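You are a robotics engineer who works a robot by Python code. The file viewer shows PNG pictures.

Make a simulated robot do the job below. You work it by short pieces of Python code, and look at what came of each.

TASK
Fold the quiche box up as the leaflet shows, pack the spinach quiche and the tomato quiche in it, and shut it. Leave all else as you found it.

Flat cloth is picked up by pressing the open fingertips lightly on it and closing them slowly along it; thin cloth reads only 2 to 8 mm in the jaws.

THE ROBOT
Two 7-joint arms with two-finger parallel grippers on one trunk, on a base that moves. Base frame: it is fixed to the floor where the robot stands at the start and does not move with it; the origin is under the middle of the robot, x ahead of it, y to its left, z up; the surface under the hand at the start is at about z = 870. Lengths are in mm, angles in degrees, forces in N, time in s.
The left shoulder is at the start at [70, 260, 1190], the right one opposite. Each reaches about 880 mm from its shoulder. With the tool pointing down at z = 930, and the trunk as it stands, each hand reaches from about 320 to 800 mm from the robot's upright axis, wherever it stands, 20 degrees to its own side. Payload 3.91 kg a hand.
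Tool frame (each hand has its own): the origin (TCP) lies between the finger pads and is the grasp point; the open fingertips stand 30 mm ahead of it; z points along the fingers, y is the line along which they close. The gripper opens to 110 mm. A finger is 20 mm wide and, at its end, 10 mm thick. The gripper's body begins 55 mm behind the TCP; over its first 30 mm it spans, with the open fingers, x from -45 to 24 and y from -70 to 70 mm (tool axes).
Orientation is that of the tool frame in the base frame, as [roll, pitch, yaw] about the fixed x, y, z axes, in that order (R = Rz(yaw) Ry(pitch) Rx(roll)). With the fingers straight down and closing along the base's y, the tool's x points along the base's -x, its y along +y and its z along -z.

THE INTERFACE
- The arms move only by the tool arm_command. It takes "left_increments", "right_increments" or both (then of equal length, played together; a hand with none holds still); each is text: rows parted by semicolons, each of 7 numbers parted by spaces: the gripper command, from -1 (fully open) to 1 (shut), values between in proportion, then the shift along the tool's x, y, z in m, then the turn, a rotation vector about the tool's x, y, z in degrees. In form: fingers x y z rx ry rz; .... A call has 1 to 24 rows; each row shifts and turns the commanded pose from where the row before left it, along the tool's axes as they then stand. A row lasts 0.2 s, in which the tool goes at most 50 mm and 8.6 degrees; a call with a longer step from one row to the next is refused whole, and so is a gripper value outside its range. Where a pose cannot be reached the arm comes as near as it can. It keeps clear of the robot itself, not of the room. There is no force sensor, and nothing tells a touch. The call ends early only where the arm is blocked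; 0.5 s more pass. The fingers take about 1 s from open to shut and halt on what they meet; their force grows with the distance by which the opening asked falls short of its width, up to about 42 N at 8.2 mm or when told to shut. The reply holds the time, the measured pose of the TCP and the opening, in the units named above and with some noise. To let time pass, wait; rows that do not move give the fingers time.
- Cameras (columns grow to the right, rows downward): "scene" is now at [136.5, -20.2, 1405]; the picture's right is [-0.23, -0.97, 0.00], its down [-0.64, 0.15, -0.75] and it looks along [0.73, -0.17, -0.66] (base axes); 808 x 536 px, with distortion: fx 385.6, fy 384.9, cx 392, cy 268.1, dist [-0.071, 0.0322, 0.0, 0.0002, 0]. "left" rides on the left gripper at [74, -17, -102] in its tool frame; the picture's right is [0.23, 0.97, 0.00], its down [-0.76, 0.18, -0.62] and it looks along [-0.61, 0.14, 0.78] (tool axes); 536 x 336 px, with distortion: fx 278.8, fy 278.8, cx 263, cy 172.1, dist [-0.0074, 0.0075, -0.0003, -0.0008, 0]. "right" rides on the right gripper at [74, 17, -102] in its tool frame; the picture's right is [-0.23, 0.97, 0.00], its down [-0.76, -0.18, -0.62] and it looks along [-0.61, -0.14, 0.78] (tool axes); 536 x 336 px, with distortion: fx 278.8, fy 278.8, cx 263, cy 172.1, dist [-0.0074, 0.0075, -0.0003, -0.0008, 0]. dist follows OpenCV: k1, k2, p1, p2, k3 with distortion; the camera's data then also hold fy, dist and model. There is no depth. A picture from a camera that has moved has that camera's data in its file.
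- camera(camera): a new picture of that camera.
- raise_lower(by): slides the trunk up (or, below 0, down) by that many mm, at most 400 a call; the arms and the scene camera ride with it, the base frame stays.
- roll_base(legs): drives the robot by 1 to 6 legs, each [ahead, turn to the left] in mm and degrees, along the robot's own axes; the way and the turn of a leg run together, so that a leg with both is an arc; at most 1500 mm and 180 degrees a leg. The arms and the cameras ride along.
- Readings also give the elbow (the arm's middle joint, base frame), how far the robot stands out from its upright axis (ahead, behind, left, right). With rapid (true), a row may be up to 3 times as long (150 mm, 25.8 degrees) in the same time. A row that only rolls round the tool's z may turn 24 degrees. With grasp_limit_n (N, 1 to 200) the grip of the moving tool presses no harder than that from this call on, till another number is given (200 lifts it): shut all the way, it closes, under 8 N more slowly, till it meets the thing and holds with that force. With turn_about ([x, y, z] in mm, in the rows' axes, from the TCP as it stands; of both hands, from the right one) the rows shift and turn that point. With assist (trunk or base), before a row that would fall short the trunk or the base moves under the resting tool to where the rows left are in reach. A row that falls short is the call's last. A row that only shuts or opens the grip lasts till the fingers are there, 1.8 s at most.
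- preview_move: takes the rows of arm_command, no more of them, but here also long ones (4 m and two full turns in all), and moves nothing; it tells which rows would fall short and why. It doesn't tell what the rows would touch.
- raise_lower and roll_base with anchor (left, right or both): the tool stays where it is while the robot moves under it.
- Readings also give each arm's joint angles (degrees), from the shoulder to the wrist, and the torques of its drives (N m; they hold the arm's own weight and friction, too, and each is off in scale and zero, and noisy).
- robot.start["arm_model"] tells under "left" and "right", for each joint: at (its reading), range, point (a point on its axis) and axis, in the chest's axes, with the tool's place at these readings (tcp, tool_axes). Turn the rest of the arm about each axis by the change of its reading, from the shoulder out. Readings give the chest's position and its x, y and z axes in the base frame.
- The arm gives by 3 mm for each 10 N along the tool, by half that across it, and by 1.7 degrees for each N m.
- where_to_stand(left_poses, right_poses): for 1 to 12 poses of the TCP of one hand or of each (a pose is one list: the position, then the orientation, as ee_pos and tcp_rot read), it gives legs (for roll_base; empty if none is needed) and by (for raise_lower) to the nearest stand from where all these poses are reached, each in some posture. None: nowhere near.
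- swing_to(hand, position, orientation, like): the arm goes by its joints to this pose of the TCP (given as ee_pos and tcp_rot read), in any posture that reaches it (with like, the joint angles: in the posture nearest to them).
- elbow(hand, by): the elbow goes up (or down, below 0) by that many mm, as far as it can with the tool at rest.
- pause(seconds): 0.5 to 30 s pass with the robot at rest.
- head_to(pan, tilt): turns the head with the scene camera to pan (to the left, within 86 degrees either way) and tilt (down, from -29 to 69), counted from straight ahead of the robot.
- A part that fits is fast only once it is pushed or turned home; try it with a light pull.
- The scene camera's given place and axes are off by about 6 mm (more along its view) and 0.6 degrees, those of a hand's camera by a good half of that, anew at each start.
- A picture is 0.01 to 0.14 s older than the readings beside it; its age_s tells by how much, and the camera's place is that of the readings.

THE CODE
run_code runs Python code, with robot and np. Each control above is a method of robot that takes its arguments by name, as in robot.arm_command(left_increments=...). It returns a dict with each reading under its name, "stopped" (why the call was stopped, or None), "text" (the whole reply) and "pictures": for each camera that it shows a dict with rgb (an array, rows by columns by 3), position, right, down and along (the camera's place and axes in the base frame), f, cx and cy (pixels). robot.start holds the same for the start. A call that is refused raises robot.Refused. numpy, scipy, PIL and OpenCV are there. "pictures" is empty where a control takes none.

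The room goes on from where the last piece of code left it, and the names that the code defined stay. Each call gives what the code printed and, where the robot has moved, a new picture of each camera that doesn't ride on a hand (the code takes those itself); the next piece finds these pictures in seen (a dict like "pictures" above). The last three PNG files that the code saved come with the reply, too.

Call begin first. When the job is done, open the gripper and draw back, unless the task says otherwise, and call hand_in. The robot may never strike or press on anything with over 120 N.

Request:
begin()

```text
The code runs in /workdir/runs/start0.
t: 0.0
left_ee_pos: [606.6, 152.1, 1135.7]
left_tcp_rot: [180.0, 0.0, 180.0]
left_opening: 110.1
left_joint angles: [123.2, 7.1, -118.3, 65.9, -83.6, 39.3, 142.6]
left_joint torques: [23.16, 1.0, 7.28, -3.25, -0.13, 0.08, 0.12]
left_elbow: [393.9, 277.8, 1387.1]
right_ee_pos: [578.2, -265.0, 1030.5]
right_tcp_rot: [-180.0, 0.0, 179.9]
right_opening: 110.0
right_joint angles: [111.7, 29.0, -108.6, 86.1, -83.6, 19.3, 145.1]
right_joint torques: [25.57, -2.6, 9.27, -2.22, -0.15, -0.19, -0.12]
right_elbow: [394.9, -418.3, 1306.5]
trunk travel left (down, up): [-700.0, 240.0]
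robot x, y, heading: [0.3, -1.2, -0.3]
stands out: [660.0, 284.0, 362.0, 497.0]
chest position: [-0.4, -1.0, 1190.1]
chest axes: [[1.0, 0.0, -0.0002], [0.0, 1.0, 0.0001], [0.0002, -0.0001, 1.0]]
head pan, tilt: [-13.1, 41.2]
at 0 s; pictures: scene
```

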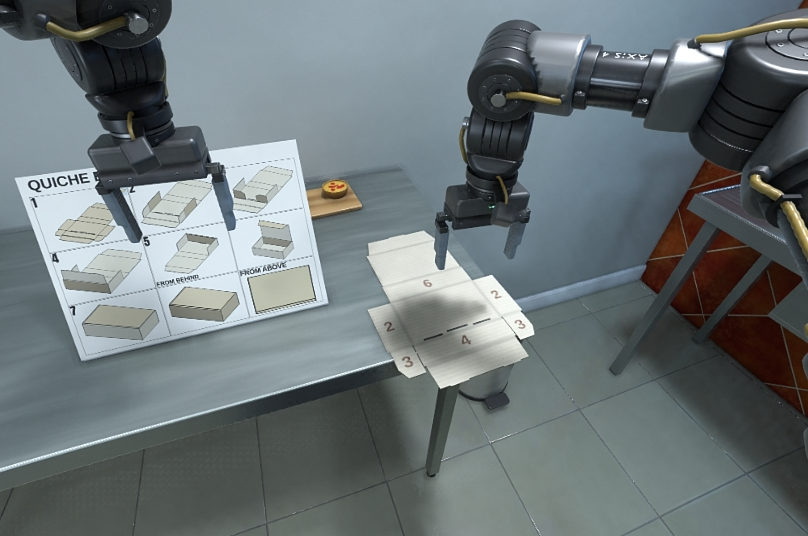

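```python
from PIL import Image
import cv2, json
print(robot.start.keys())
print(robot.start['arm_model'])
def save(p,name,s=1):
    im=Image.fromarray(p['rgb'])
    if s!=1: im=im.resize((int(im.width*s),int(im.height*s)),Image.LANCZOS)
    im.save(name)
for c in ['scene','left','right']:
    r=robot.camera(camera=c)
    p=r['pictures'][c]
    print({k:v for k,v in p.items() if k!='rgb'})
    save(p,c+'.png',2)
print(r['text'])
```

```text
dict_keys(['stopped', 'text', 't', 'left_ee_pos', 'left_tcp_rot', 'left_opening', 'left_joint angles', 'left_joint torques', 'left_elbow', 'right_ee_pos', 'right_tcp_rot', 'right_opening', 'right_joint angles', 'right_joint torques', 'right_elbow', 'trunk travel left (down, up)', 'robot x, y, heading', 'stands out', 'chest position', 'chest axes', 'head pan, tilt', 'pictures', 'arm_model'])
{'left': {'at': [123.22, 7.09, -118.29, 65.89, -83.65, 39.34, 142.62], 'range': [[-66.0, 170.0], [-23.0, 147.0], [-147.0, 147.0], [2.0, 144.0], [-84.0, 84.0], [-115.0, 115.0], [-172.0, 172.0]], 'point': [[69.7, 187.9, 0.1], [69.7, 260.2, 0.1], [164.0, 274.2, 61.8], [394.7, 279.8, 195.4], [566.7, 121.0, 195.3], [605.8, 150.8, 135.4], [605.8, 150.8, 80.4]], 'axis': [[0.0, -1.0, 0.0001], [-0.5481, 0.0001, 0.8364], [-0.83, -0.1234, -0.5439], [0.4337, 0.4703, -0.7686], [-0.6143, -0.4697, -0.634], [-0.6071, 0.7946, -0.0003], [-0.0004, 0.0001, 1.0]], 'slides': [False, False, False, False, False, False, False], 'tcp': [605.9, 150.8, -54.6], 'tool_axes': [[-1.0, 0.0, -0.0004], [0.0, 1.0, -0.0001], [0.0004, -0.0001, -1.0]]}, 'right': {'at': [111.68, 28.97, -108.63, 86.11, -83.65, 19.34, 145.15], 'range': [[-66.0, 170.0], [-23.0, 147.0], [-147.0, 147.0], [2.0, 144.0], [-84.0, 84.0], [-115.0, 115.0], [-172.0, 172.0]], 'point': [[69.7, -187.7, 0.1], [69.7, -260.1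, 0.1], [162.0, -315.0, 36.8], [394.3, -417.6, 118.5], [557.1, -250.0, 104.4], [578.2, -264.7, 31.3], [578.2, -264.7, -23.7]], 'axis': [[0.0, -1.0, 0.0001], [0.3696, -0.0001, -0.9292], [0.813, -0.4843, 0.3234], [-0.2065, 0.2795, 0.9377], [0.7742, -0.5394, 0.3313], [0.5718, 0.8204, -0.0006], [-0.0003, -0.0006, -1.0]], 'slides': [False, False, False, False, False, False, False], 'tcp': [578.1, -264.8, -158.7], 'tool_axes': [[-1.0, 0.0004, 0.0003], [0.0004, 1.0, -0.0006], [-0.0003, -0.0006, -1.0]]}}
{'position': array([ 136.5,  -20.2, 1405. ]), 'right': array([-0.2274, -0.9738,  0.    ]), 'down': array([-0.6418,  0.1499, -0.7521]), 'along': array([ 0.7323, -0.171 , -0.6591]), 'f': 385.6, 'cx': 392.0, 'cy': 268.1, 'fy': 384.9, 'dist': array([-0.071 ,  0.0322,  0.    ,  0.0002,  0.    ]), 'model': 'radial', 'age_s': 0.035}
{'position': array([ 532. ,  133.5, 1236.1]), 'right': array([-0.228 ,  0.9736, -0.    ]), 'down': array([0.7615, 0.1784, 0.6231]), 'along': array([ 0.6067,  0.142 , -0.7821]), 'f': 278.8, 'cx': 263.0, 'cy': 172.1, 'fy': 278.8, 'dist': array([-0.0074,  0.0075, -0.0003, -0.0008,  0.    ]), 'model': 'radial', 'age_s': 0.018}
{'position': array([ 505.7, -246.8, 1132.9]), 'right': array([ 0.2289,  0.9735, -0.0016]), 'down': array([ 0.7629, -0.1783,  0.6214]), 'along': array([ 0.6046, -0.1434, -0.7835]), 'f': 278.8, 'cx': 263.0, 'cy': 172.1, 'fy': 278.8, 'dist': array([-0.0074,  0.0075, -0.0003, -0.0008,  0.    ]), 'model': 'radial', 'age_s': 0.034}
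taken
at 0 s; pictures: scene.png, left.png, right.png
```

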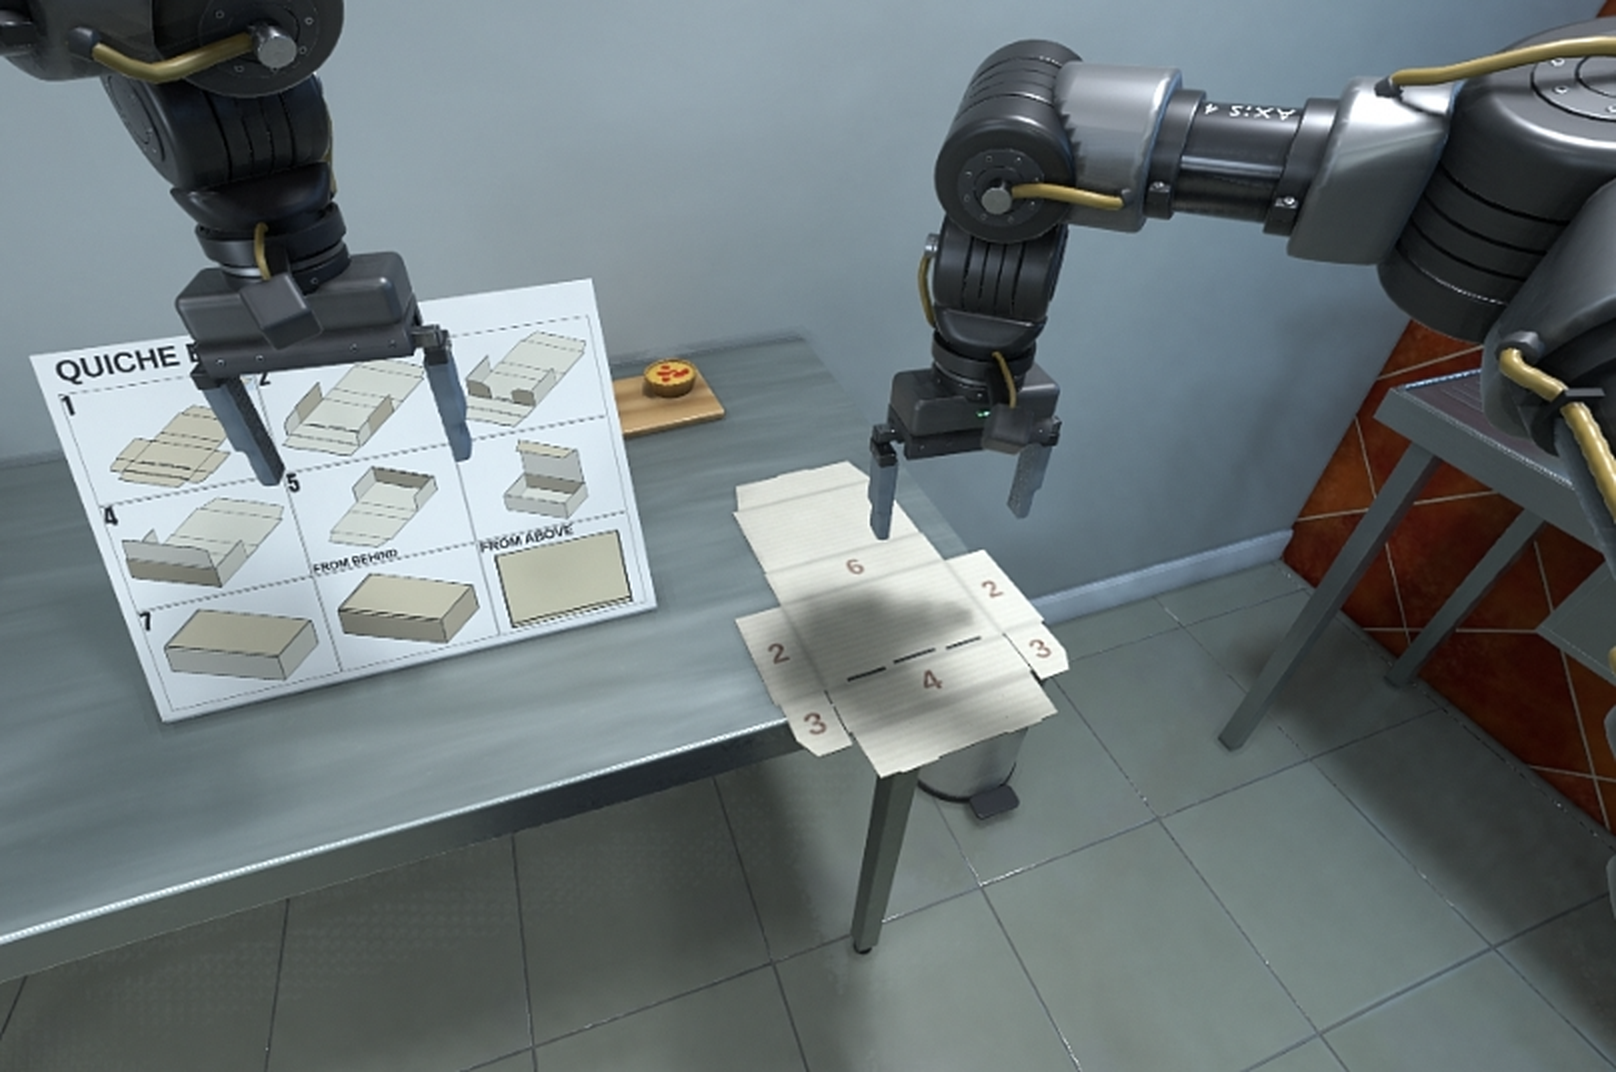

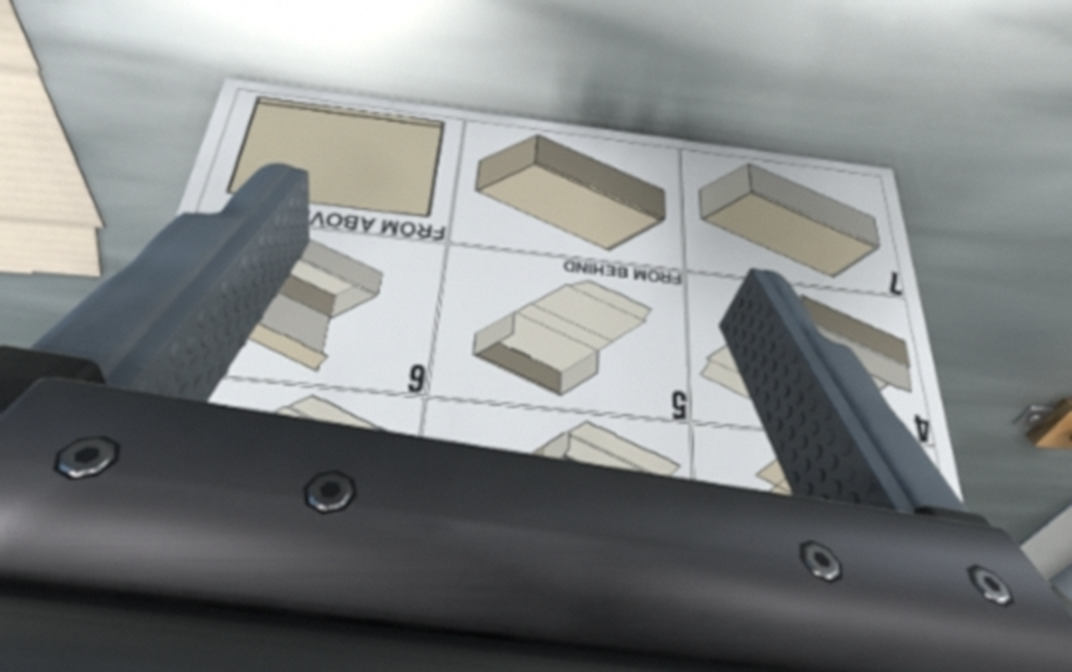

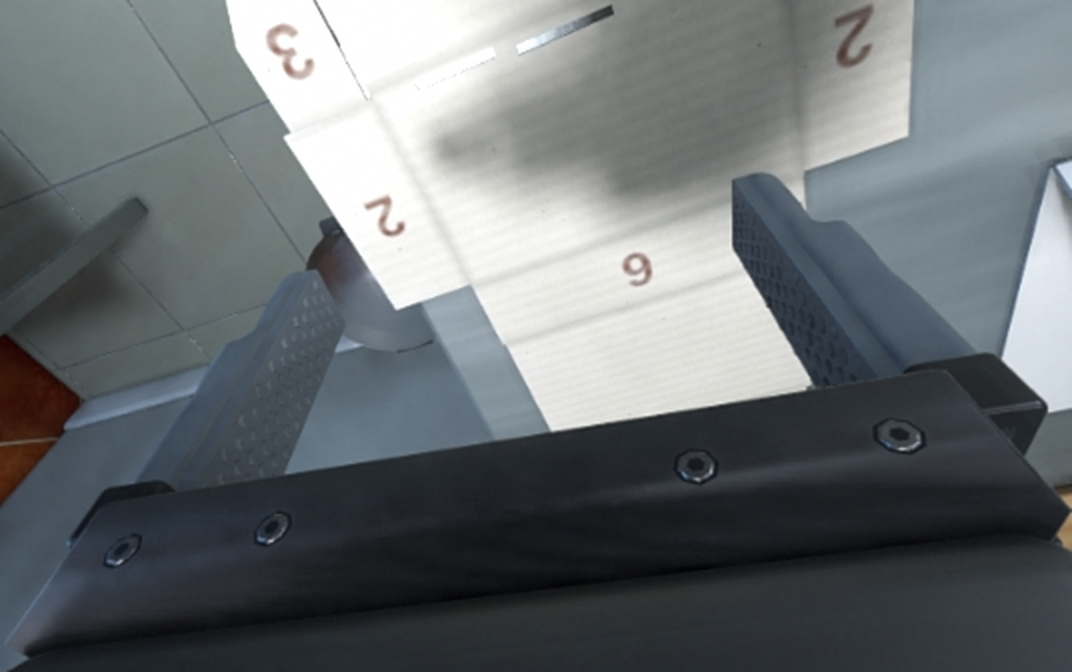

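```python
from scipy.spatial.transform import Rotation as Rot
import time
S={'last':robot.start}
def upd(r):
    S['last']=r if 'left_ee_pos' in r else S['last']
    return r
def Rm(rpy): return Rot.from_euler('xyz',rpy,degrees=True).as_matrix()
def rpy(R): return Rot.from_matrix(R).as_euler('xyz',degrees=True)
def pose(h,r=None):
    r=r or S['last']
    return np.array(r[h+'_ee_pos'],float),Rm(r[h+'_tcp_rot'])
def Kof(p): return np.array([[p['f'],0,p['cx']],[0,p.get('fy',p['f']),p['cy']],[0,0,1]])
def ray(p,u,v):
    xy=cv2.undistortPoints(np.array([[[u,v]]],float),Kof(p),np.array(p['dist'],float))[0,0]
    d=xy[0]*np.array(p['right'])+xy[1]*np.array(p['down'])+np.array(p['along'])
    return np.array(p['position'],float),d/np.linalg.norm(d)
def onz(p,u,v,z=870):
    o,d=ray(p,u,v); return o+d*(z-o[2])/d[2]
def proj(p,X):
    X=np.atleast_2d(np.array(X,float))-np.array(p['position'])
    C=np.stack([X@p['right'],X@p['down'],X@p['along']],1)
    uv,_=cv2.projectPoints(C.reshape(-1,1,3),np.zeros(3),np.zeros(3),Kof(p),np.array(p['dist'],float))
    return uv.reshape(-1,2)
def tri(obs):
    A=np.zeros((3,3));b=np.zeros(3);rs=[]
    for p,u,v in obs:
        o,d=ray(p,u,v);M=np.eye(3)-np.outer(d,d);A+=M;b+=M@o;rs.append((o,M))
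    X=np.linalg.solve(A,b)
    return X,[float(np.linalg.norm(M@(X-o))) for o,M in rs]
def cam(c):
    r=robot.camera(camera=c); upd(r); return r['pictures'][c]
np.set_printoptions(precision=1,suppress=True)
r=robot.camera(camera='scene'); print(r.keys())
ps=r['pictures']['scene']; ps0=ps
pts={'leaf BL':(163,721),'leaf BR':(657,608),'tabfront1':(0,940),'tabfront2':(785,720),'tab back':(800,330),'tabR':(880,440),
'tuckL':(737,488),'tuckR':(848,462),'2L far':(736,620),'2L in':(778,607),'2R far':(983,550),'2R in':(942,561),'4L':(880,778),'4R':(1055,712),'3L':(815,757),'3R':(1068,670),'quiche':(668,385),'board':(724,414)}
for k,(u,v) in pts.items(): print(k,onz(ps,u/2,v/2))
```

```text
dict_keys(['stopped', 'text', 'taken', 'pictures'])
leaf BL [618.5 409.4 870. ]
leaf BR [657.1 -17.4 870. ]
tabfront1 [448.4 449.6 870. ]
tabfront2 [ 505.  -107.1  870. ]
tab back [1191.4 -291.6  870. ]
tabR [ 879.3 -315.   870. ]
tuckL [ 824. -126.  870.]
tuckR [ 843.7 -263.2  870. ]
2L far [624.9 -88.  870. ]
2L in [ 632.3 -130.1  870. ]
2R far [ 662.9 -354.8  870. ]
2R in [ 657.  -306.9  870. ]
4L [ 435.  -166.7  870. ]
4R [ 459.7 -330.2  870. ]
3L [ 465.  -122.2  870. ]
3R [ 498.1 -363.1  870. ]
quiche [1072.2  -76.2  870. ]
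board [ 981.6 -138.1  870. ]
at 0 s; pictures: none, as the robot has not moved
```

```python
pl0=cam('left'); pr0=cam('right')
BL,e=tri([(ps0,163/2,721/2),(pl0,893/2,168/2)]);print(BL,e)
BR,e=tri([(ps0,657/2,608/2),(pl0,228/2,80/2)]);print(BR,e)
u=(BR-BL)/np.linalg.norm(BR-BL)
for B,(a,b) in [(BL,(30,355)),(BR,(592,279))]:
    o,d=ray(ps0,a/2,b/2); t=((B-o)@u)/(d@u); print(o+t*d)
for k,(a,b),(c,d) in [('2Lfar',(736,620),(909,135)),('2Lin',(778,607),(806,172)),('2Rfar',(983,550),(397,310)),('2Rin',(942,561),(470,286)),('slotL',(848,680),(612,10))]:
    print(k,tri([(ps0,a/2,b/2),(pr0,c/2,d/2)]))

CMD={h:pose(h,robot.start) for h in ['left','right']}
GR={'left':-1.0,'right':-1.0}
def g_of(op): return float(np.clip(1-2*op/110.,-1,1))
def rows_for(p0,R0,way,g0,step=25,astep=6,n=None):
    # way: list of (p,R,g)
    rows=[];p,R=p0.copy(),R0.copy()
    for (p1,R1,g) in way:
        p1=np.array(p1,float)
        rv=Rot.from_matrix(R.T@R1).as_rotvec()
        k=n or max(1,int(np.ceil(max(np.linalg.norm(p1-p)/step,np.degrees(np.linalg.norm(rv))/astep)-1e-9)))
        dR=Rot.from_rotvec(rv/k).as_matrix(); dp=(p1-p)/k
        for i in range(k):
            rows.append((g,*(R.T@dp/1000),*np.degrees(rv/k)))
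            p=p+dp;R=R@dR
    return rows,p,R
def fmt(rows): return '; '.join(' '.join('%.6f'%x for x in r) for r in rows)
def apply_rows(p,R,rows):
    p=p.copy();R=R.copy()
    for r in rows:
        p=p+R@np.array(r[1:4])*1000; R=R@Rot.from_rotvec(np.radians(r[4:7])).as_matrix()
    return p,R
def report(hs=('left','right')):
    r=S['last']
    for h in hs:
        p,R=pose(h); pc,Rc=CMD[h]
        print(h,'pos',p,'rot',np.array(r[h+'_tcp_rot']),'open',r[h+'_opening'],'err',p-pc,'aerr %.1f'%np.degrees(np.linalg.norm(Rot.from_matrix(R@Rc.T).as_rotvec())),'J',np.array(r[h+'_joint angles']).round(0))
def send(rowsd,**kw):
    n=max(len(v) for v in rowsd.values())
    for h in rowsd:
        rowsd[h]=list(rowsd[h])+[(rowsd[h][-1][0],0,0,0,0,0,0)]*(n-len(rowsd[h]))
    for i in range(0,n,24):
        r=robot.arm_command(**{h+'_increments':fmt(v[i:i+24]) for h,v in rowsd.items()},**kw); upd(r)
        for h,v in rowsd.items():
            CMD[h]=apply_rows(*CMD[h],v[i:i+24]); GR[h]=v[i:i+24][-1][0]
        if r['stopped']:
            print('STOPPED',r['stopped']); print(r['text'][:600])
            for h in rowsd: CMD[h]=pose(h)
            return r
    return r
def path(h,way,step=25,astep=6,**kw):
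    way=[(w[0],w[1] if len(w)>1 and w[1] is not None else CMD[h][1],w[2] if len(w)>2 and w[2] is not None else GR[h]) for w in way]
    rows,_,_=rows_for(*CMD[h],way,GR[h],step,astep)
    return send({h:rows},**kw)
def move(h,p=None,R=None,g=None,step=30,astep=7,**kw):
    return path(h,[(CMD[h][0] if p is None else p,R,g)],step,astep,**kw)
def grip(h,op,**kw):
    return send({h:[(g_of(op),0,0,0,0,0,0)]},**kw)
def prev(h,way,step=45,astep=8):
    rows=[];p,R=CMD[h]
    for p1,R1 in way:
        rr,p,R=rows_for(p,R,[(p1,R1,GR[h])],GR[h],n=1); rows+=rr
    r=robot.preview_move(**{h+'_increments':fmt(rows)}); return r['text']
def frame(z,y):
    z=np.array(z,float);z/=np.linalg.norm(z);y=np.array(y,float);y-=z*(y@z);y/=np.linalg.norm(y)
    return np.stack([np.cross(y,z),y,z],1)
def Rz(a): return Rot.from_euler('z',a,degrees=True).as_matrix()
def Rax(ax,a):
    ax=np.array(ax,float);return Rot.from_rotvec(ax/np.linalg.norm(ax)*np.radians(a)).as_matrix()
DOWN=frame([0,0,-1],[0,1,0])
print(prev('left',[([520,200,1170],Rax([0,1,0],-20)@DOWN)]))
```

```text
[610.7 401.4 878. ] [1.2529822757290316, 1.25298227572888]
[653.3 -19.1 876.1] [2.242671949321903, 2.2426719493217457]
[ 759.4  415.3 1141.2]
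[ 809.6   -4.4 1134.3]
2Lfar (array([631.9, -89. , 862.5]), [0.0957951366562141, 0.09579513665629577])
2Lin (array([ 642.8, -132.9,  857.7]), [0.7998921351066295, 0.7998921351064906])
2Rfar (array([ 677.7, -366.4,  854.2]), [1.8469695254366094, 1.8469695254365022])
2Rin (array([ 674.4, -319.1,  850.4]), [2.318148631325605, 2.318148631325477])
slotL (array([ 566.3, -200.3,  809.9]), [17.295594317820438, 17.29559431782049])
every row is in reach
at 0 s; pictures: scene
```

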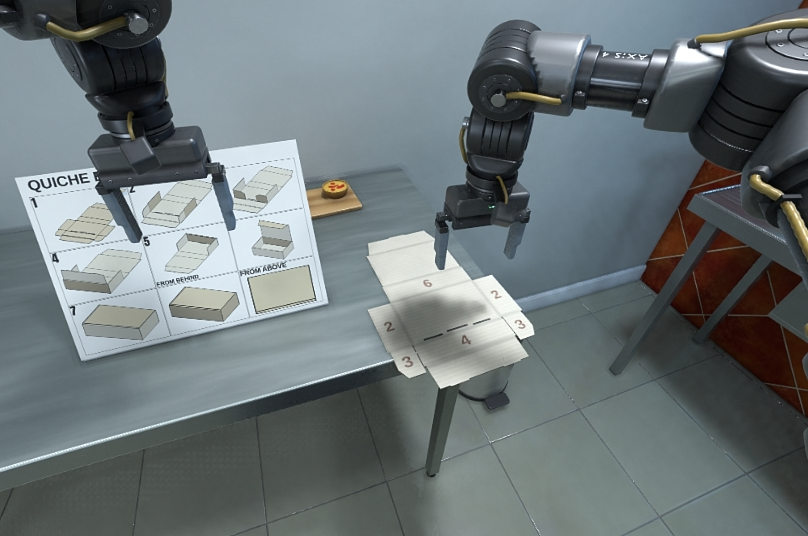

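```python
CAMOFF={'left':np.array([74,-17,-102.]),'right':np.array([74,17,-102.])}
TLf=np.array([759.4,415.3,1141.2]);TRf=np.array([809.6,-4.4,1134.3])
lu=(BR-BL);lv=((BL-TLf)+(BR-TRf))/2
def rect(p,O,U,V,s,crop=None):
    W=np.linalg.norm(U);H=np.linalg.norm(V)
    a,b=np.meshgrid(np.arange(int(W*s))/(W*s),np.arange(int(H*s))/(H*s))
    X=O+a[...,None]*U+b[...,None]*V
    uv=proj(p,X.reshape(-1,3)).reshape(*a.shape,2).astype(np.float32)
    return cv2.remap(p['rgb'],uv[...,0],uv[...,1],cv2.INTER_CUBIC)
Rl=Rz(6)@Rax([0,1,0],-35)@DOWN
def look(h,target,R,dist):
    d=R@np.array([-np.sin(np.radians(24)),0,np.cos(np.radians(24))])
    return np.array(target)-d*dist-R@CAMOFF[h]
LP={}
for k,(a,b) in {'1':(.17,.28),'2':(.5,.28),'3':(.83,.28),'4':(.17,.55),'5':(.5,.55),'6':(.83,.55),'7':(.17,.85),'8':(.5,.85),'9':(.83,.85)}.items():
    LP[k]=(TLf+a*lu+b*lv); 
    print(k,look('left',LP[k],Rl,195),prev('left',[(look('left',LP[k],Rl,195),Rl)]))
```

```text
1 [ 674.4  351.7 1127.2] every row is in reach
2 [ 688.5  213.  1126.6] every row is in reach
3 [ 702.6   74.2 1125.9] every row is in reach
4 [ 633.2  347.9 1056.8] every row is in reach
5 [ 647.3  209.1 1056.2] every row is in reach
6 [ 661.4   70.4 1055.6] every row is in reach
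7 [587.5 343.6 978.6] every row is in reach
8 [601.6 204.8 978. ] left hand would fall short: row 1 (row 1: joint 5, 7 at its end (1 is at the shoulder); short by 11.0 mm and 3.0 degrees; another posture of the arm reaches the last pose; with assist the robot looks for a place from which the rows are in reach)
9 [615.7  66.1 977.4] left hand would fall short: row 1 (row 1: joint 5, 7 at its end (1 is at the shoulder); short by 54.0 mm and 11.0 degrees; another posture of the arm reaches the last pose; with assist the robot looks for a place from which the rows are in reach)
at 0 s; pictures: scene
```

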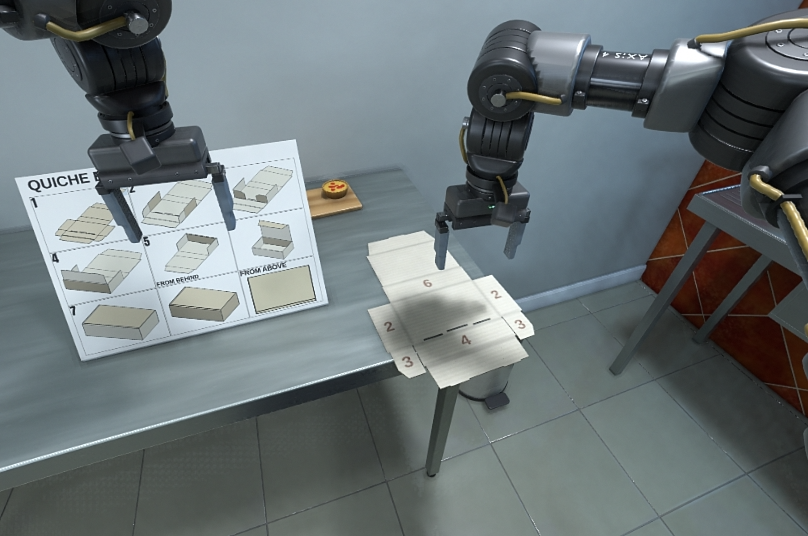

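```python
shots={}
for k in ['1','2','3','6','5','4']:
    move('left',look('left',LP[k],Rl,195),Rl); report(['left'])
    shots[k]=cam('left')
def panel(k,s=3.5):
    O=LP[k]-lu*.18-lv*.17
    return rect(shots[k],O,lu*.36,lv*.34,s)
Image.fromarray(np.hstack([panel(k) for k in '123'])).save('a.png')
Image.fromarray(np.hstack([panel(k) for k in '456'])).save('b.png')
```

```text
left pos [ 674.7  351.  1126.2] rot [ 179.8   34.8 -174.3] open 110.1 err [ 0.3 -0.7 -1. ] aerr 0.3 J [ 126.   38. -121.   90.  -62.   -1.  147.]
left pos [ 688.5  211.4 1126.6] rot [ 179.8   34.8 -174.3] open 110.1 err [ 0.  -1.6  0. ] aerr 0.3 J [ 122.   21. -116.   86.  -66.   -2.  160.]
left pos [ 702.7   72.4 1128.1] rot [ 179.7   34.8 -174.3] open 110.1 err [ 0.1 -1.8  2.2] aerr 0.3 J [ 120.    1. -115.   70.  -68.    2.  165.]
left pos [ 658.9   72.6 1057.3] rot [ 179.8   34.8 -174.3] open 110.1 err [-2.5  2.2  1.7] aerr 0.3 J [ 109.    6. -103.   84.  -77.  -14.  172.]
left pos [ 647.7  207.4 1056.8] rot [ 179.8   34.8 -174.4] open 110.1 err [ 0.4 -1.7  0.6] aerr 0.4 J [ 111.   27. -105.   99.  -74.  -16.  167.]
left pos [ 632.5  348.4 1056.7] rot [ 179.9   34.9 -174.2] open 110.1 err [-0.7  0.5 -0.1] aerr 0.2 J [ 113.   46. -107.  103.  -69.  -16.  150.]
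at 11 s; pictures: scene, a.png, b.png
```

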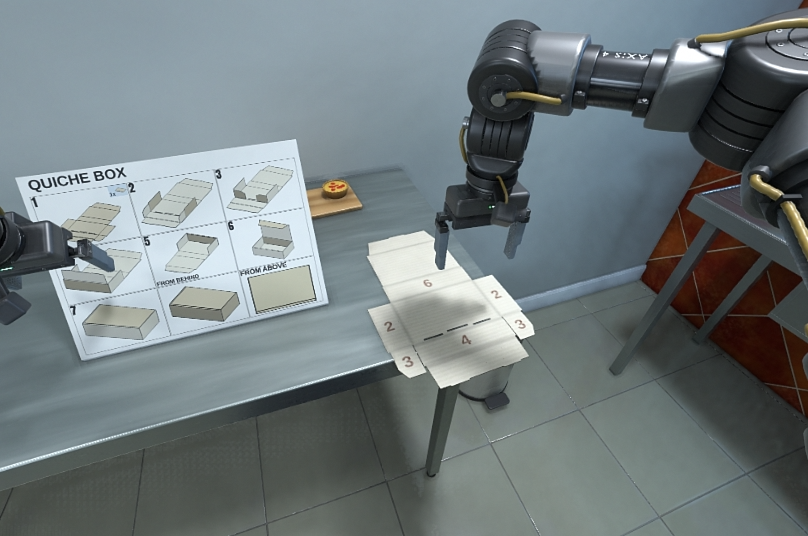

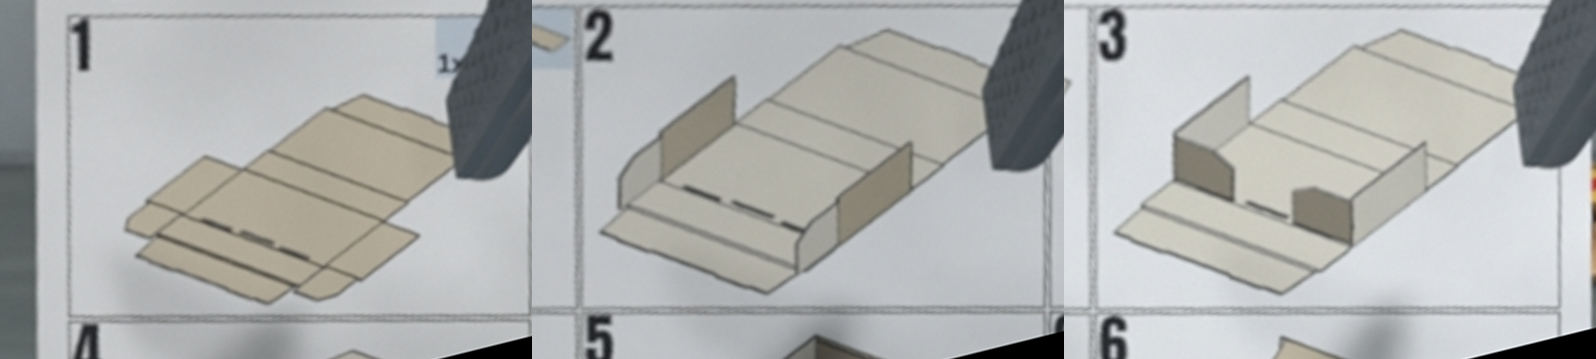

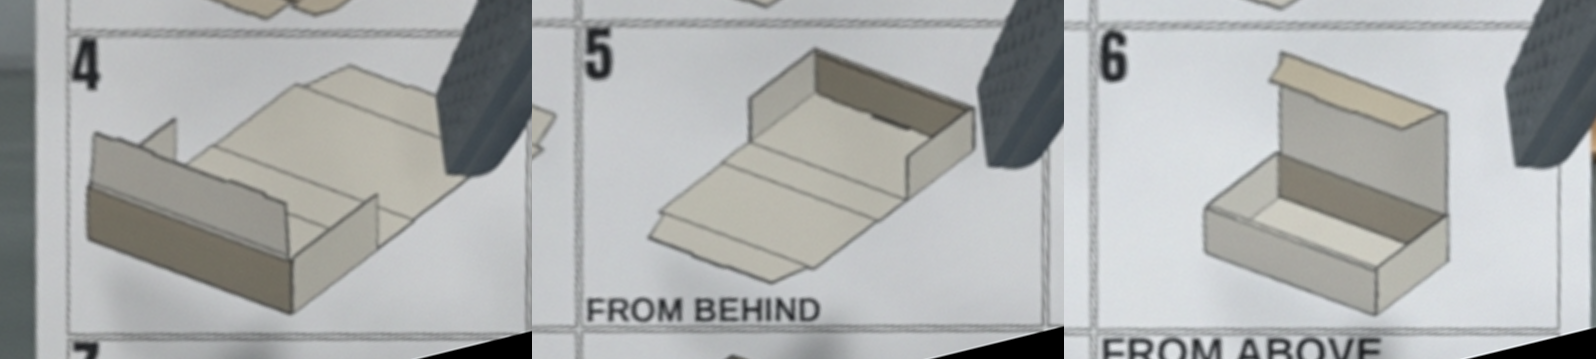

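```python
def panel2(k,p,s=7):
    O=LP[k]-lu*.17-lv*.15
    return rect(p,O,lu*.34,lv*.30,s)
Image.fromarray(np.vstack([panel2(k,shots[k]) for k in '45'])).save('a.png')
move('left',look('left',LP['7']+lu*.1,Rl,215),Rl); report(['left'])
shots['7']=cam('left')
Image.fromarray(rect(shots['7'],TLf+lv*.68,lu*.7,lv*.32,5)).save('b.png')
Image.fromarray(rect(pl0,TLf+lv*.68+lu*.3,lu*.7,lv*.32,5)).save('c.png')
move('left',[560,330,1150],DOWN); report()
```

```text
left pos [573.1 299.6 987.7] rot [ 179.8   35.1 -174.2] open 110.1 err [-1.6 -0.1 -1. ] aerr 0.2 J [ 108.   44. -110.  119.  -71.  -27.  168.]
left pos [ 560.4  328.1 1148.9] rot [-179.8   -0.1  179.9] open 110.1 err [ 0.4 -1.9 -1.1] aerr 0.2 J [ 135.   28. -132.   86.  -77.   40.  137.]
right pos [ 579.  -264.9 1030.9] rot [-180.    -0.1  179.9] open 110.0 err [0.8 0.1 0.4] aerr 0.1 J [ 112.   29. -109.   86.  -84.   19.  145.]
at 15 s; pictures: scene, a.png, b.png, c.png
```

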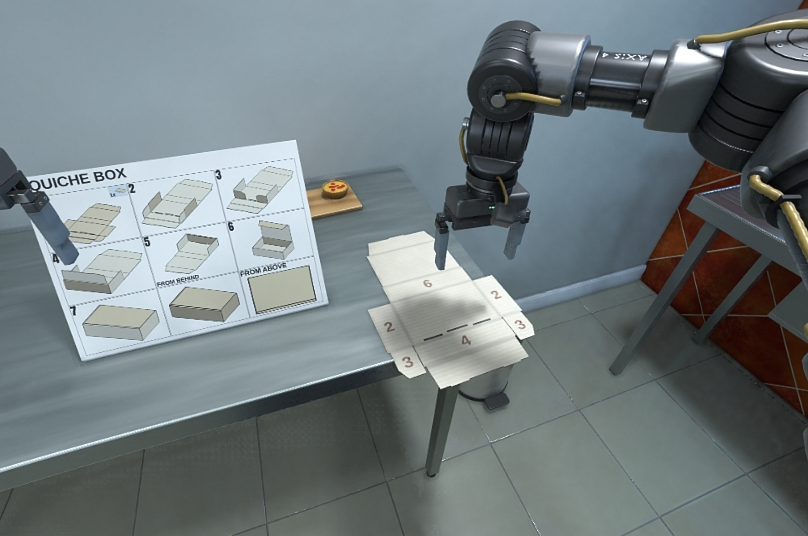

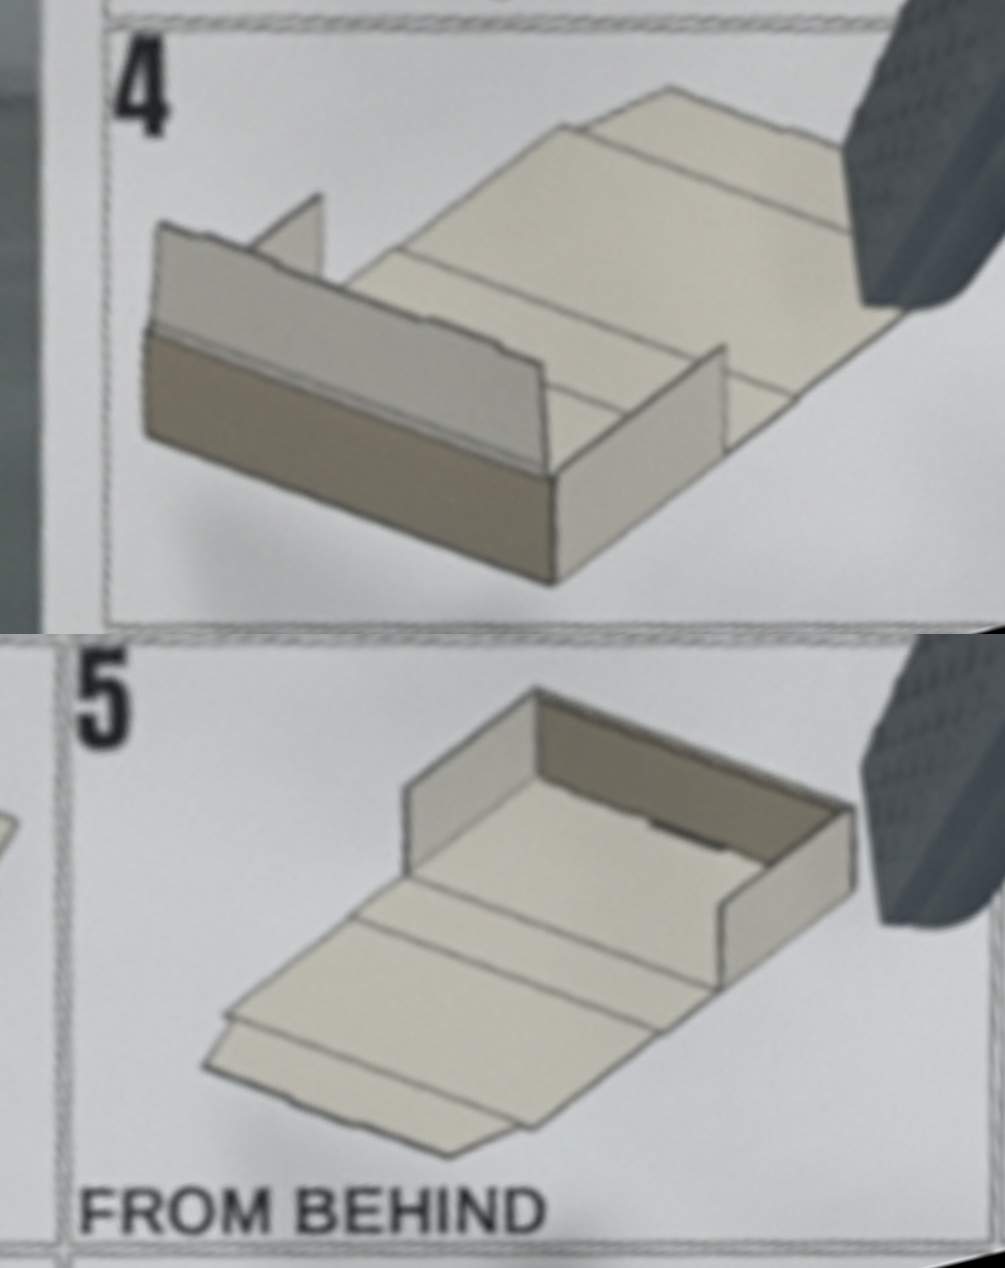

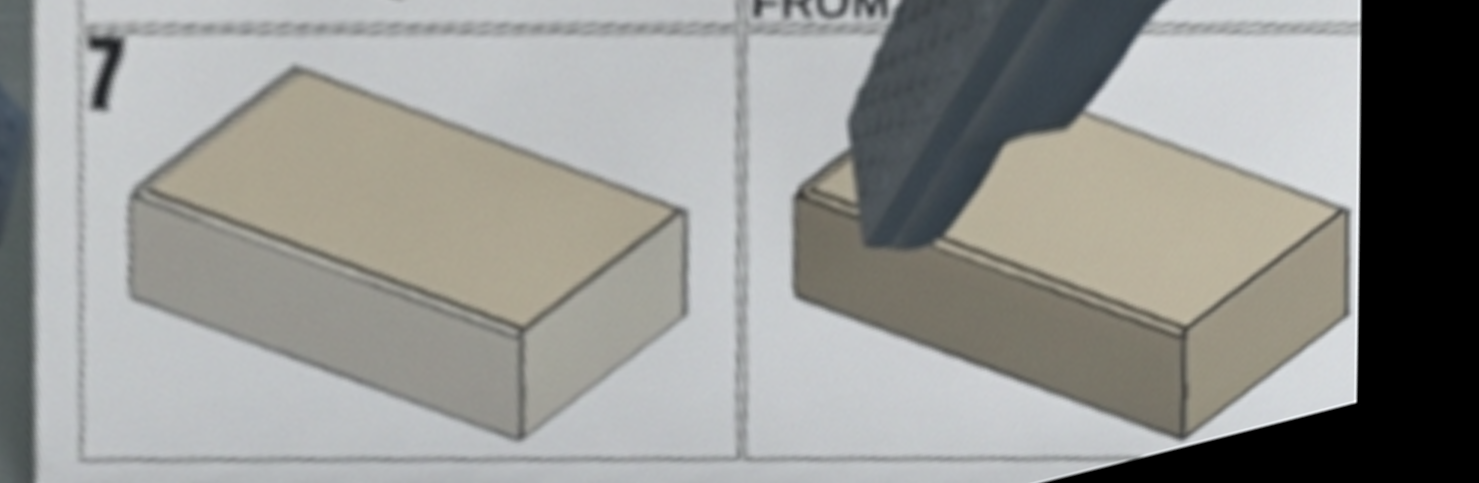

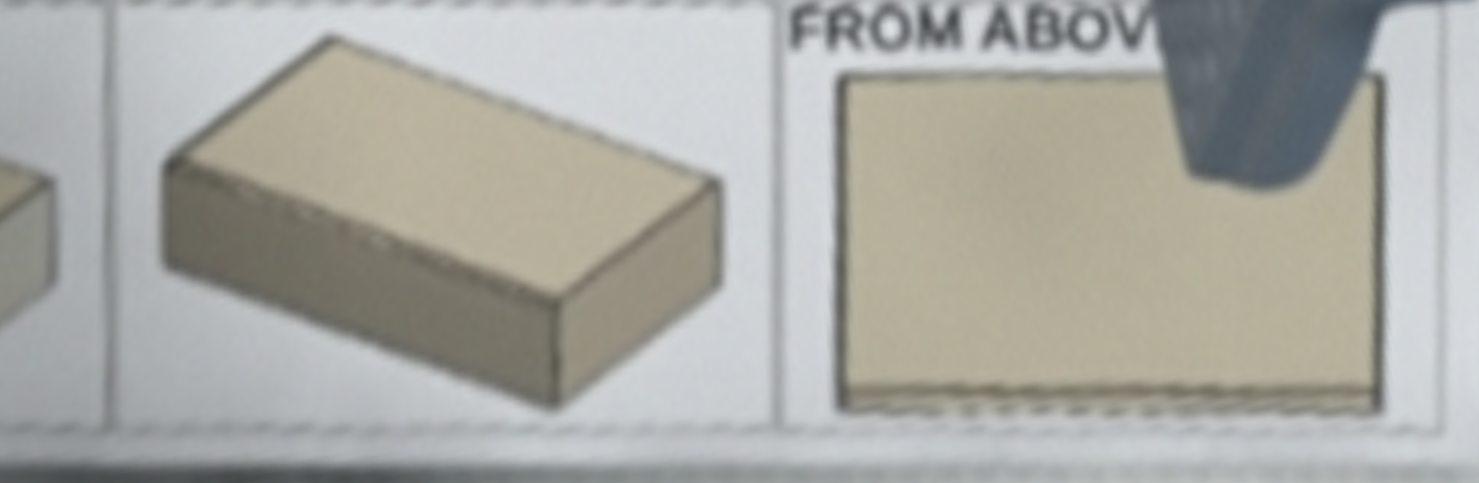

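```python
move('right',[560,-240,1150],Rax([0,1,0],15)@DOWN); report(['right'])
pA=cam('right'); save(pA,'a.png',2)
r=upd(robot.head_to(pan=35,tilt=35)); print(r['pictures'].keys()); pB=cam('scene'); save(pB,'b.png',2)
r=upd(robot.head_to(pan=-15,tilt=42)); pC=cam('scene'); save(pC,'c.png',2)
```

```text
right pos [ 560.6 -238.9 1151.3] rot [179.8 -14.9 180. ] open 110.0 err [0.6 1.1 1.3] aerr 0.2 J [ 130.    8. -141.   68.  -85.   63.  126.]
dict_keys([])
at 20 s; pictures: scene, a.png, b.png, c.png
```

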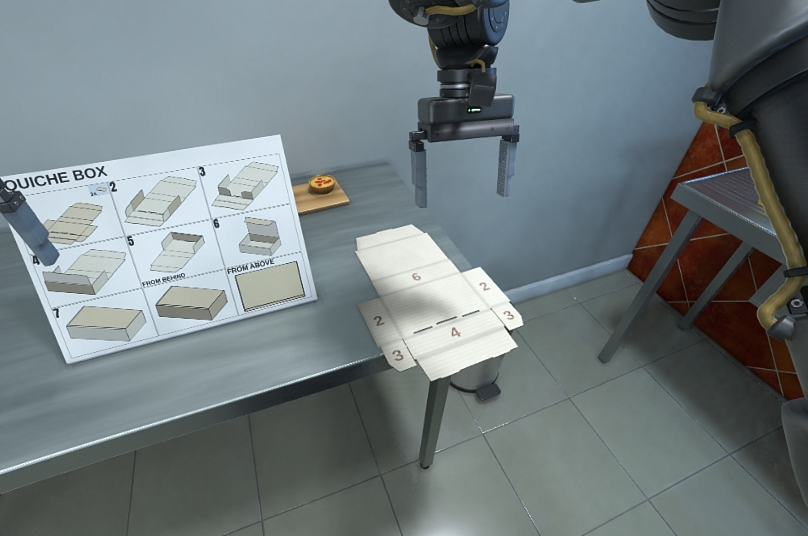

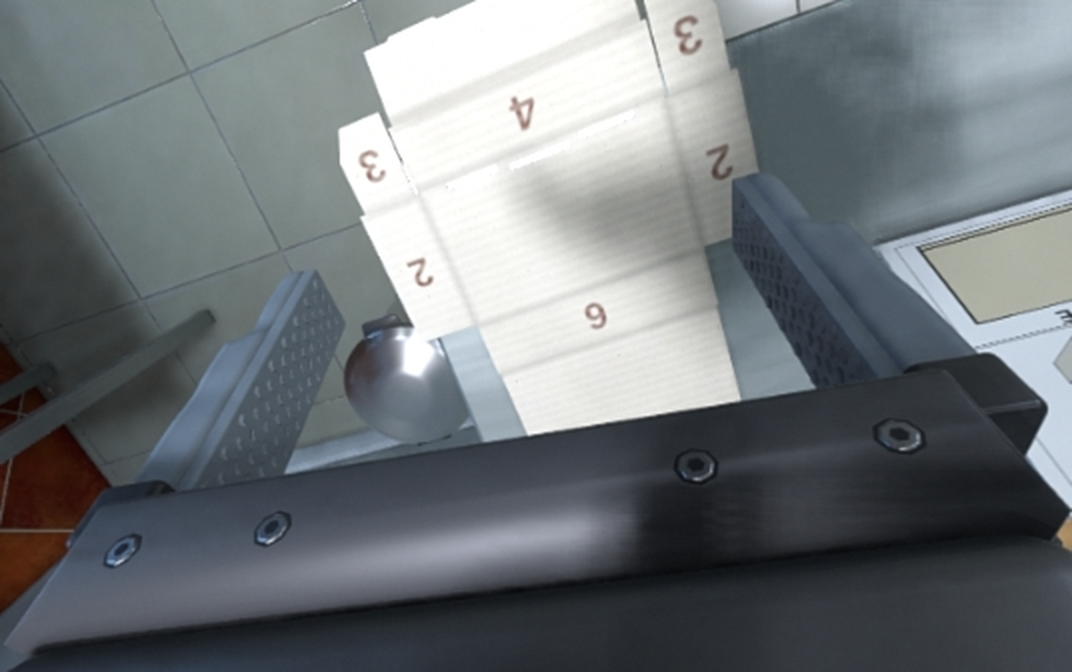

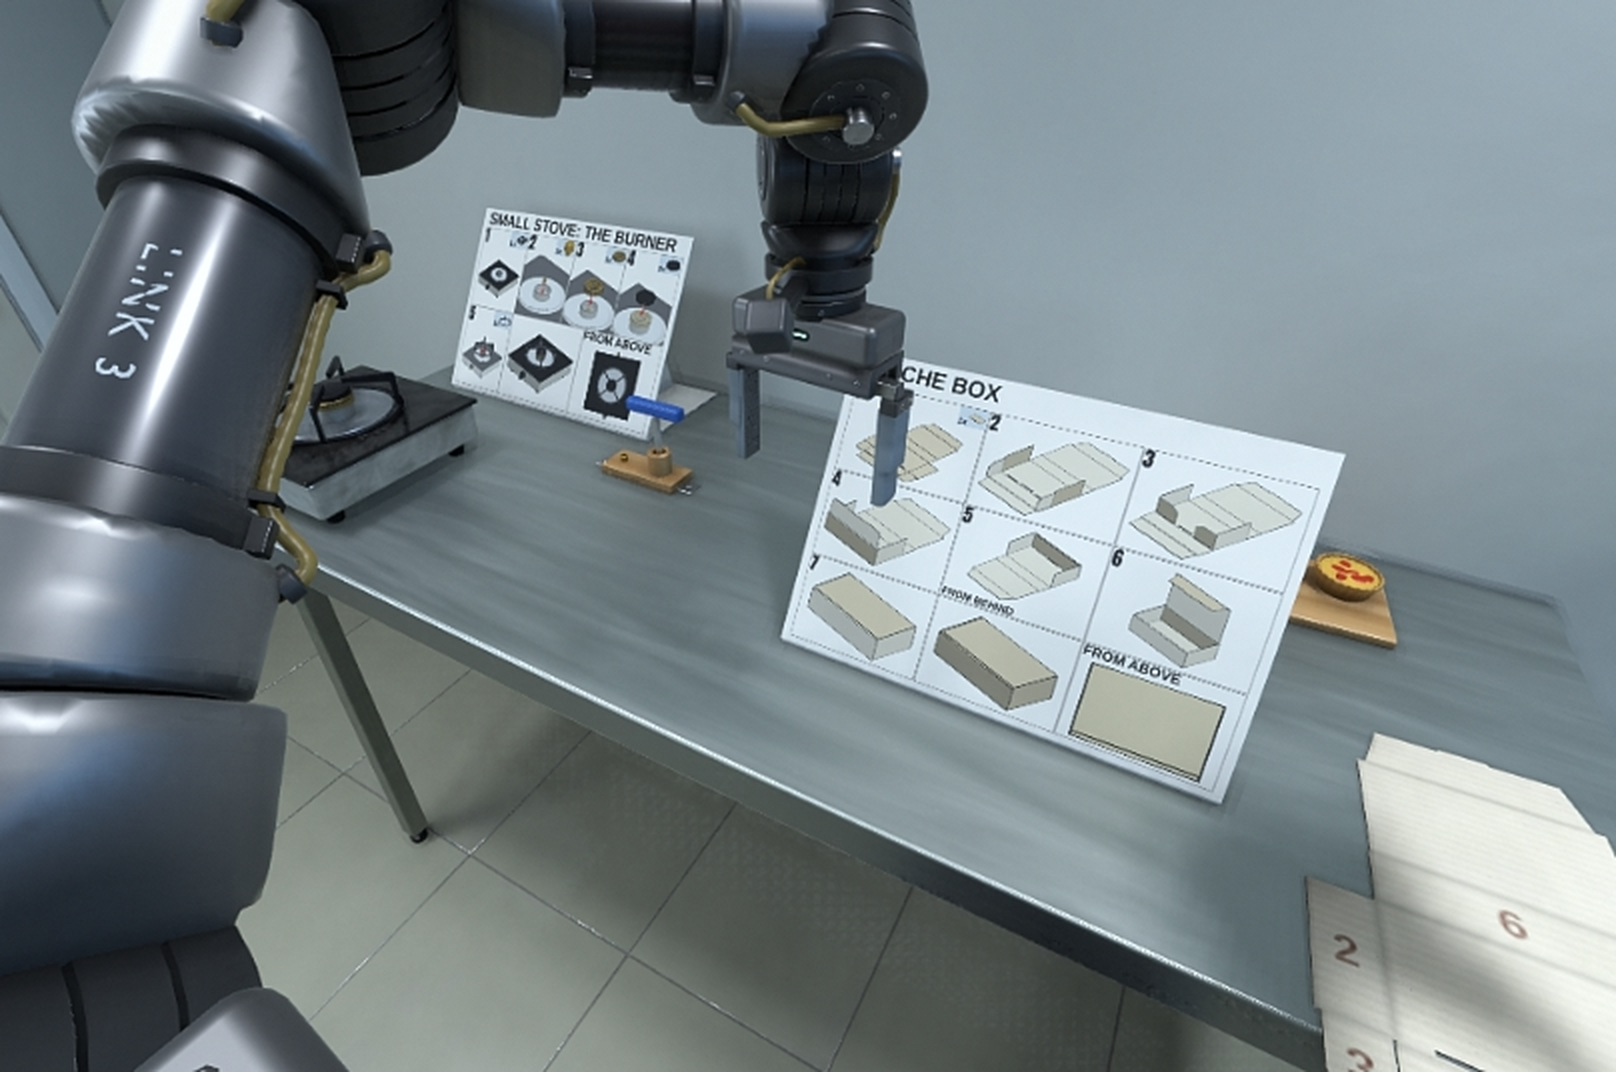

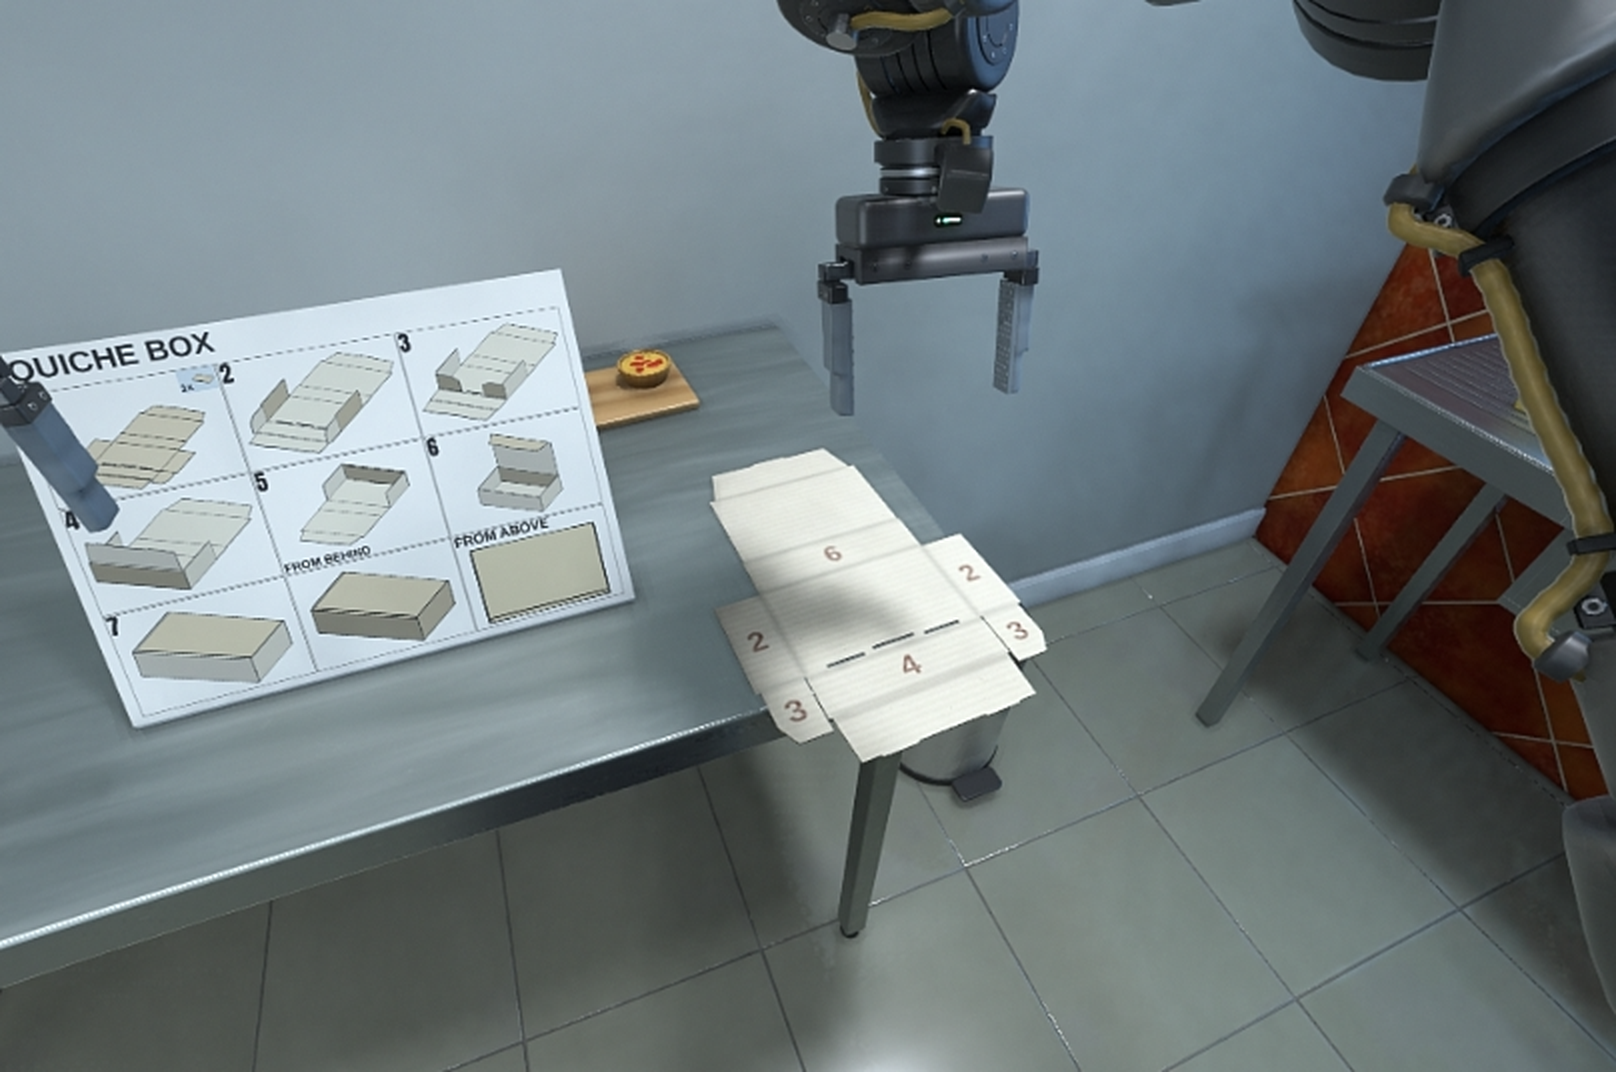

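```python
CAL=[]
def snap(h):
    upd(robot.pause(seconds=0.5))
    p=cam(h); p=dict(p); p['hand']=h; p['tcp']=pose(h); return p
def topview(p,z=872,x0=400,x1=900,y0=-420,y1=-40,s=2):
    return rect(p,np.array([x1,y1,z]),np.array([0,y0-y1,0.]),np.array([x0-x1,0,0.]),s)
tg=np.array([620,-225,870.])
for R,d,t in [(DOWN,380,tg),(Rz(45)@DOWN,380,tg),(Rz(90)@DOWN,380,tg),(Rz(0)@Rax([0,1,0],-15)@DOWN,330,tg+[100,0,0])]:
    p=look('right',t,R,d); print(p,prev('right',[(p,R)]))
    move('right',p,R); report(['right']); CAL.append(snap('right'))
Image.fromarray(np.hstack([topview(p,s=2) for p in CAL[:2]])).save('a.png')
Image.fromarray(np.hstack([topview(p,s=2) for p in CAL[2:]])).save('b.png')
R=Rz(25)@Rax([0,1,0],-35)@DOWN; p=np.array([780,-200,1150.]); print(prev('right',[(p,R)]))
move('right',p,R); report(['right']); pq=snap('right'); Image.fromarray(pq['rgb'][::-1,::-1]).resize((1072,672),Image.LANCZOS).save('c.png')
```

```text
[ 539.4 -242.  1115.1] every row is in reach
right pos [ 538.4 -242.  1116.2] rot [-179.8    0.  -180. ] open 110.0 err [-1.  -0.   1.1] aerr 0.2 J [ 131.   25. -124.   96.  -72.   35.  156.]
[ 575.1 -294.  1115.1] every row is in reach
right pos [ 575.7 -293.8 1116.3] rot [ 179.8    0.1 -135.1] open 110.0 err [0.6 0.2 1.2] aerr 0.2 J [ 132.   24. -134.   86.  -69.   39.   99.]
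[ 637.  -305.6 1115.1] every row is in reach
right pos [ 636.3 -305.4 1116.8] rot [179.9   0.1 -89.8] open 110.0 err [-0.7  0.2  1.7] aerr 0.2 J [ 126.   16. -142.   64.  -70.   48.   41.]
[ 610.2 -242.  1047.1] every row is in reach
right pos [ 610.9 -241.7 1048.1] rot [179.9  15.2 179.8] open 110.0 err [0.7 0.3 1. ] aerr 0.3 J [ 115.   29. -110.   93.  -74.    8.  154.]
every row is in reach
right pos [ 781.4 -197.8 1149.3] rot [-180.    34.7 -154.7] open 110.0 err [ 1.4  2.2 -0.7] aerr 0.4 J [ 115.   15. -116.   51.  -54.   22.  111.]
at 33 s; pictures: scene, a.png, b.png, c.png
```

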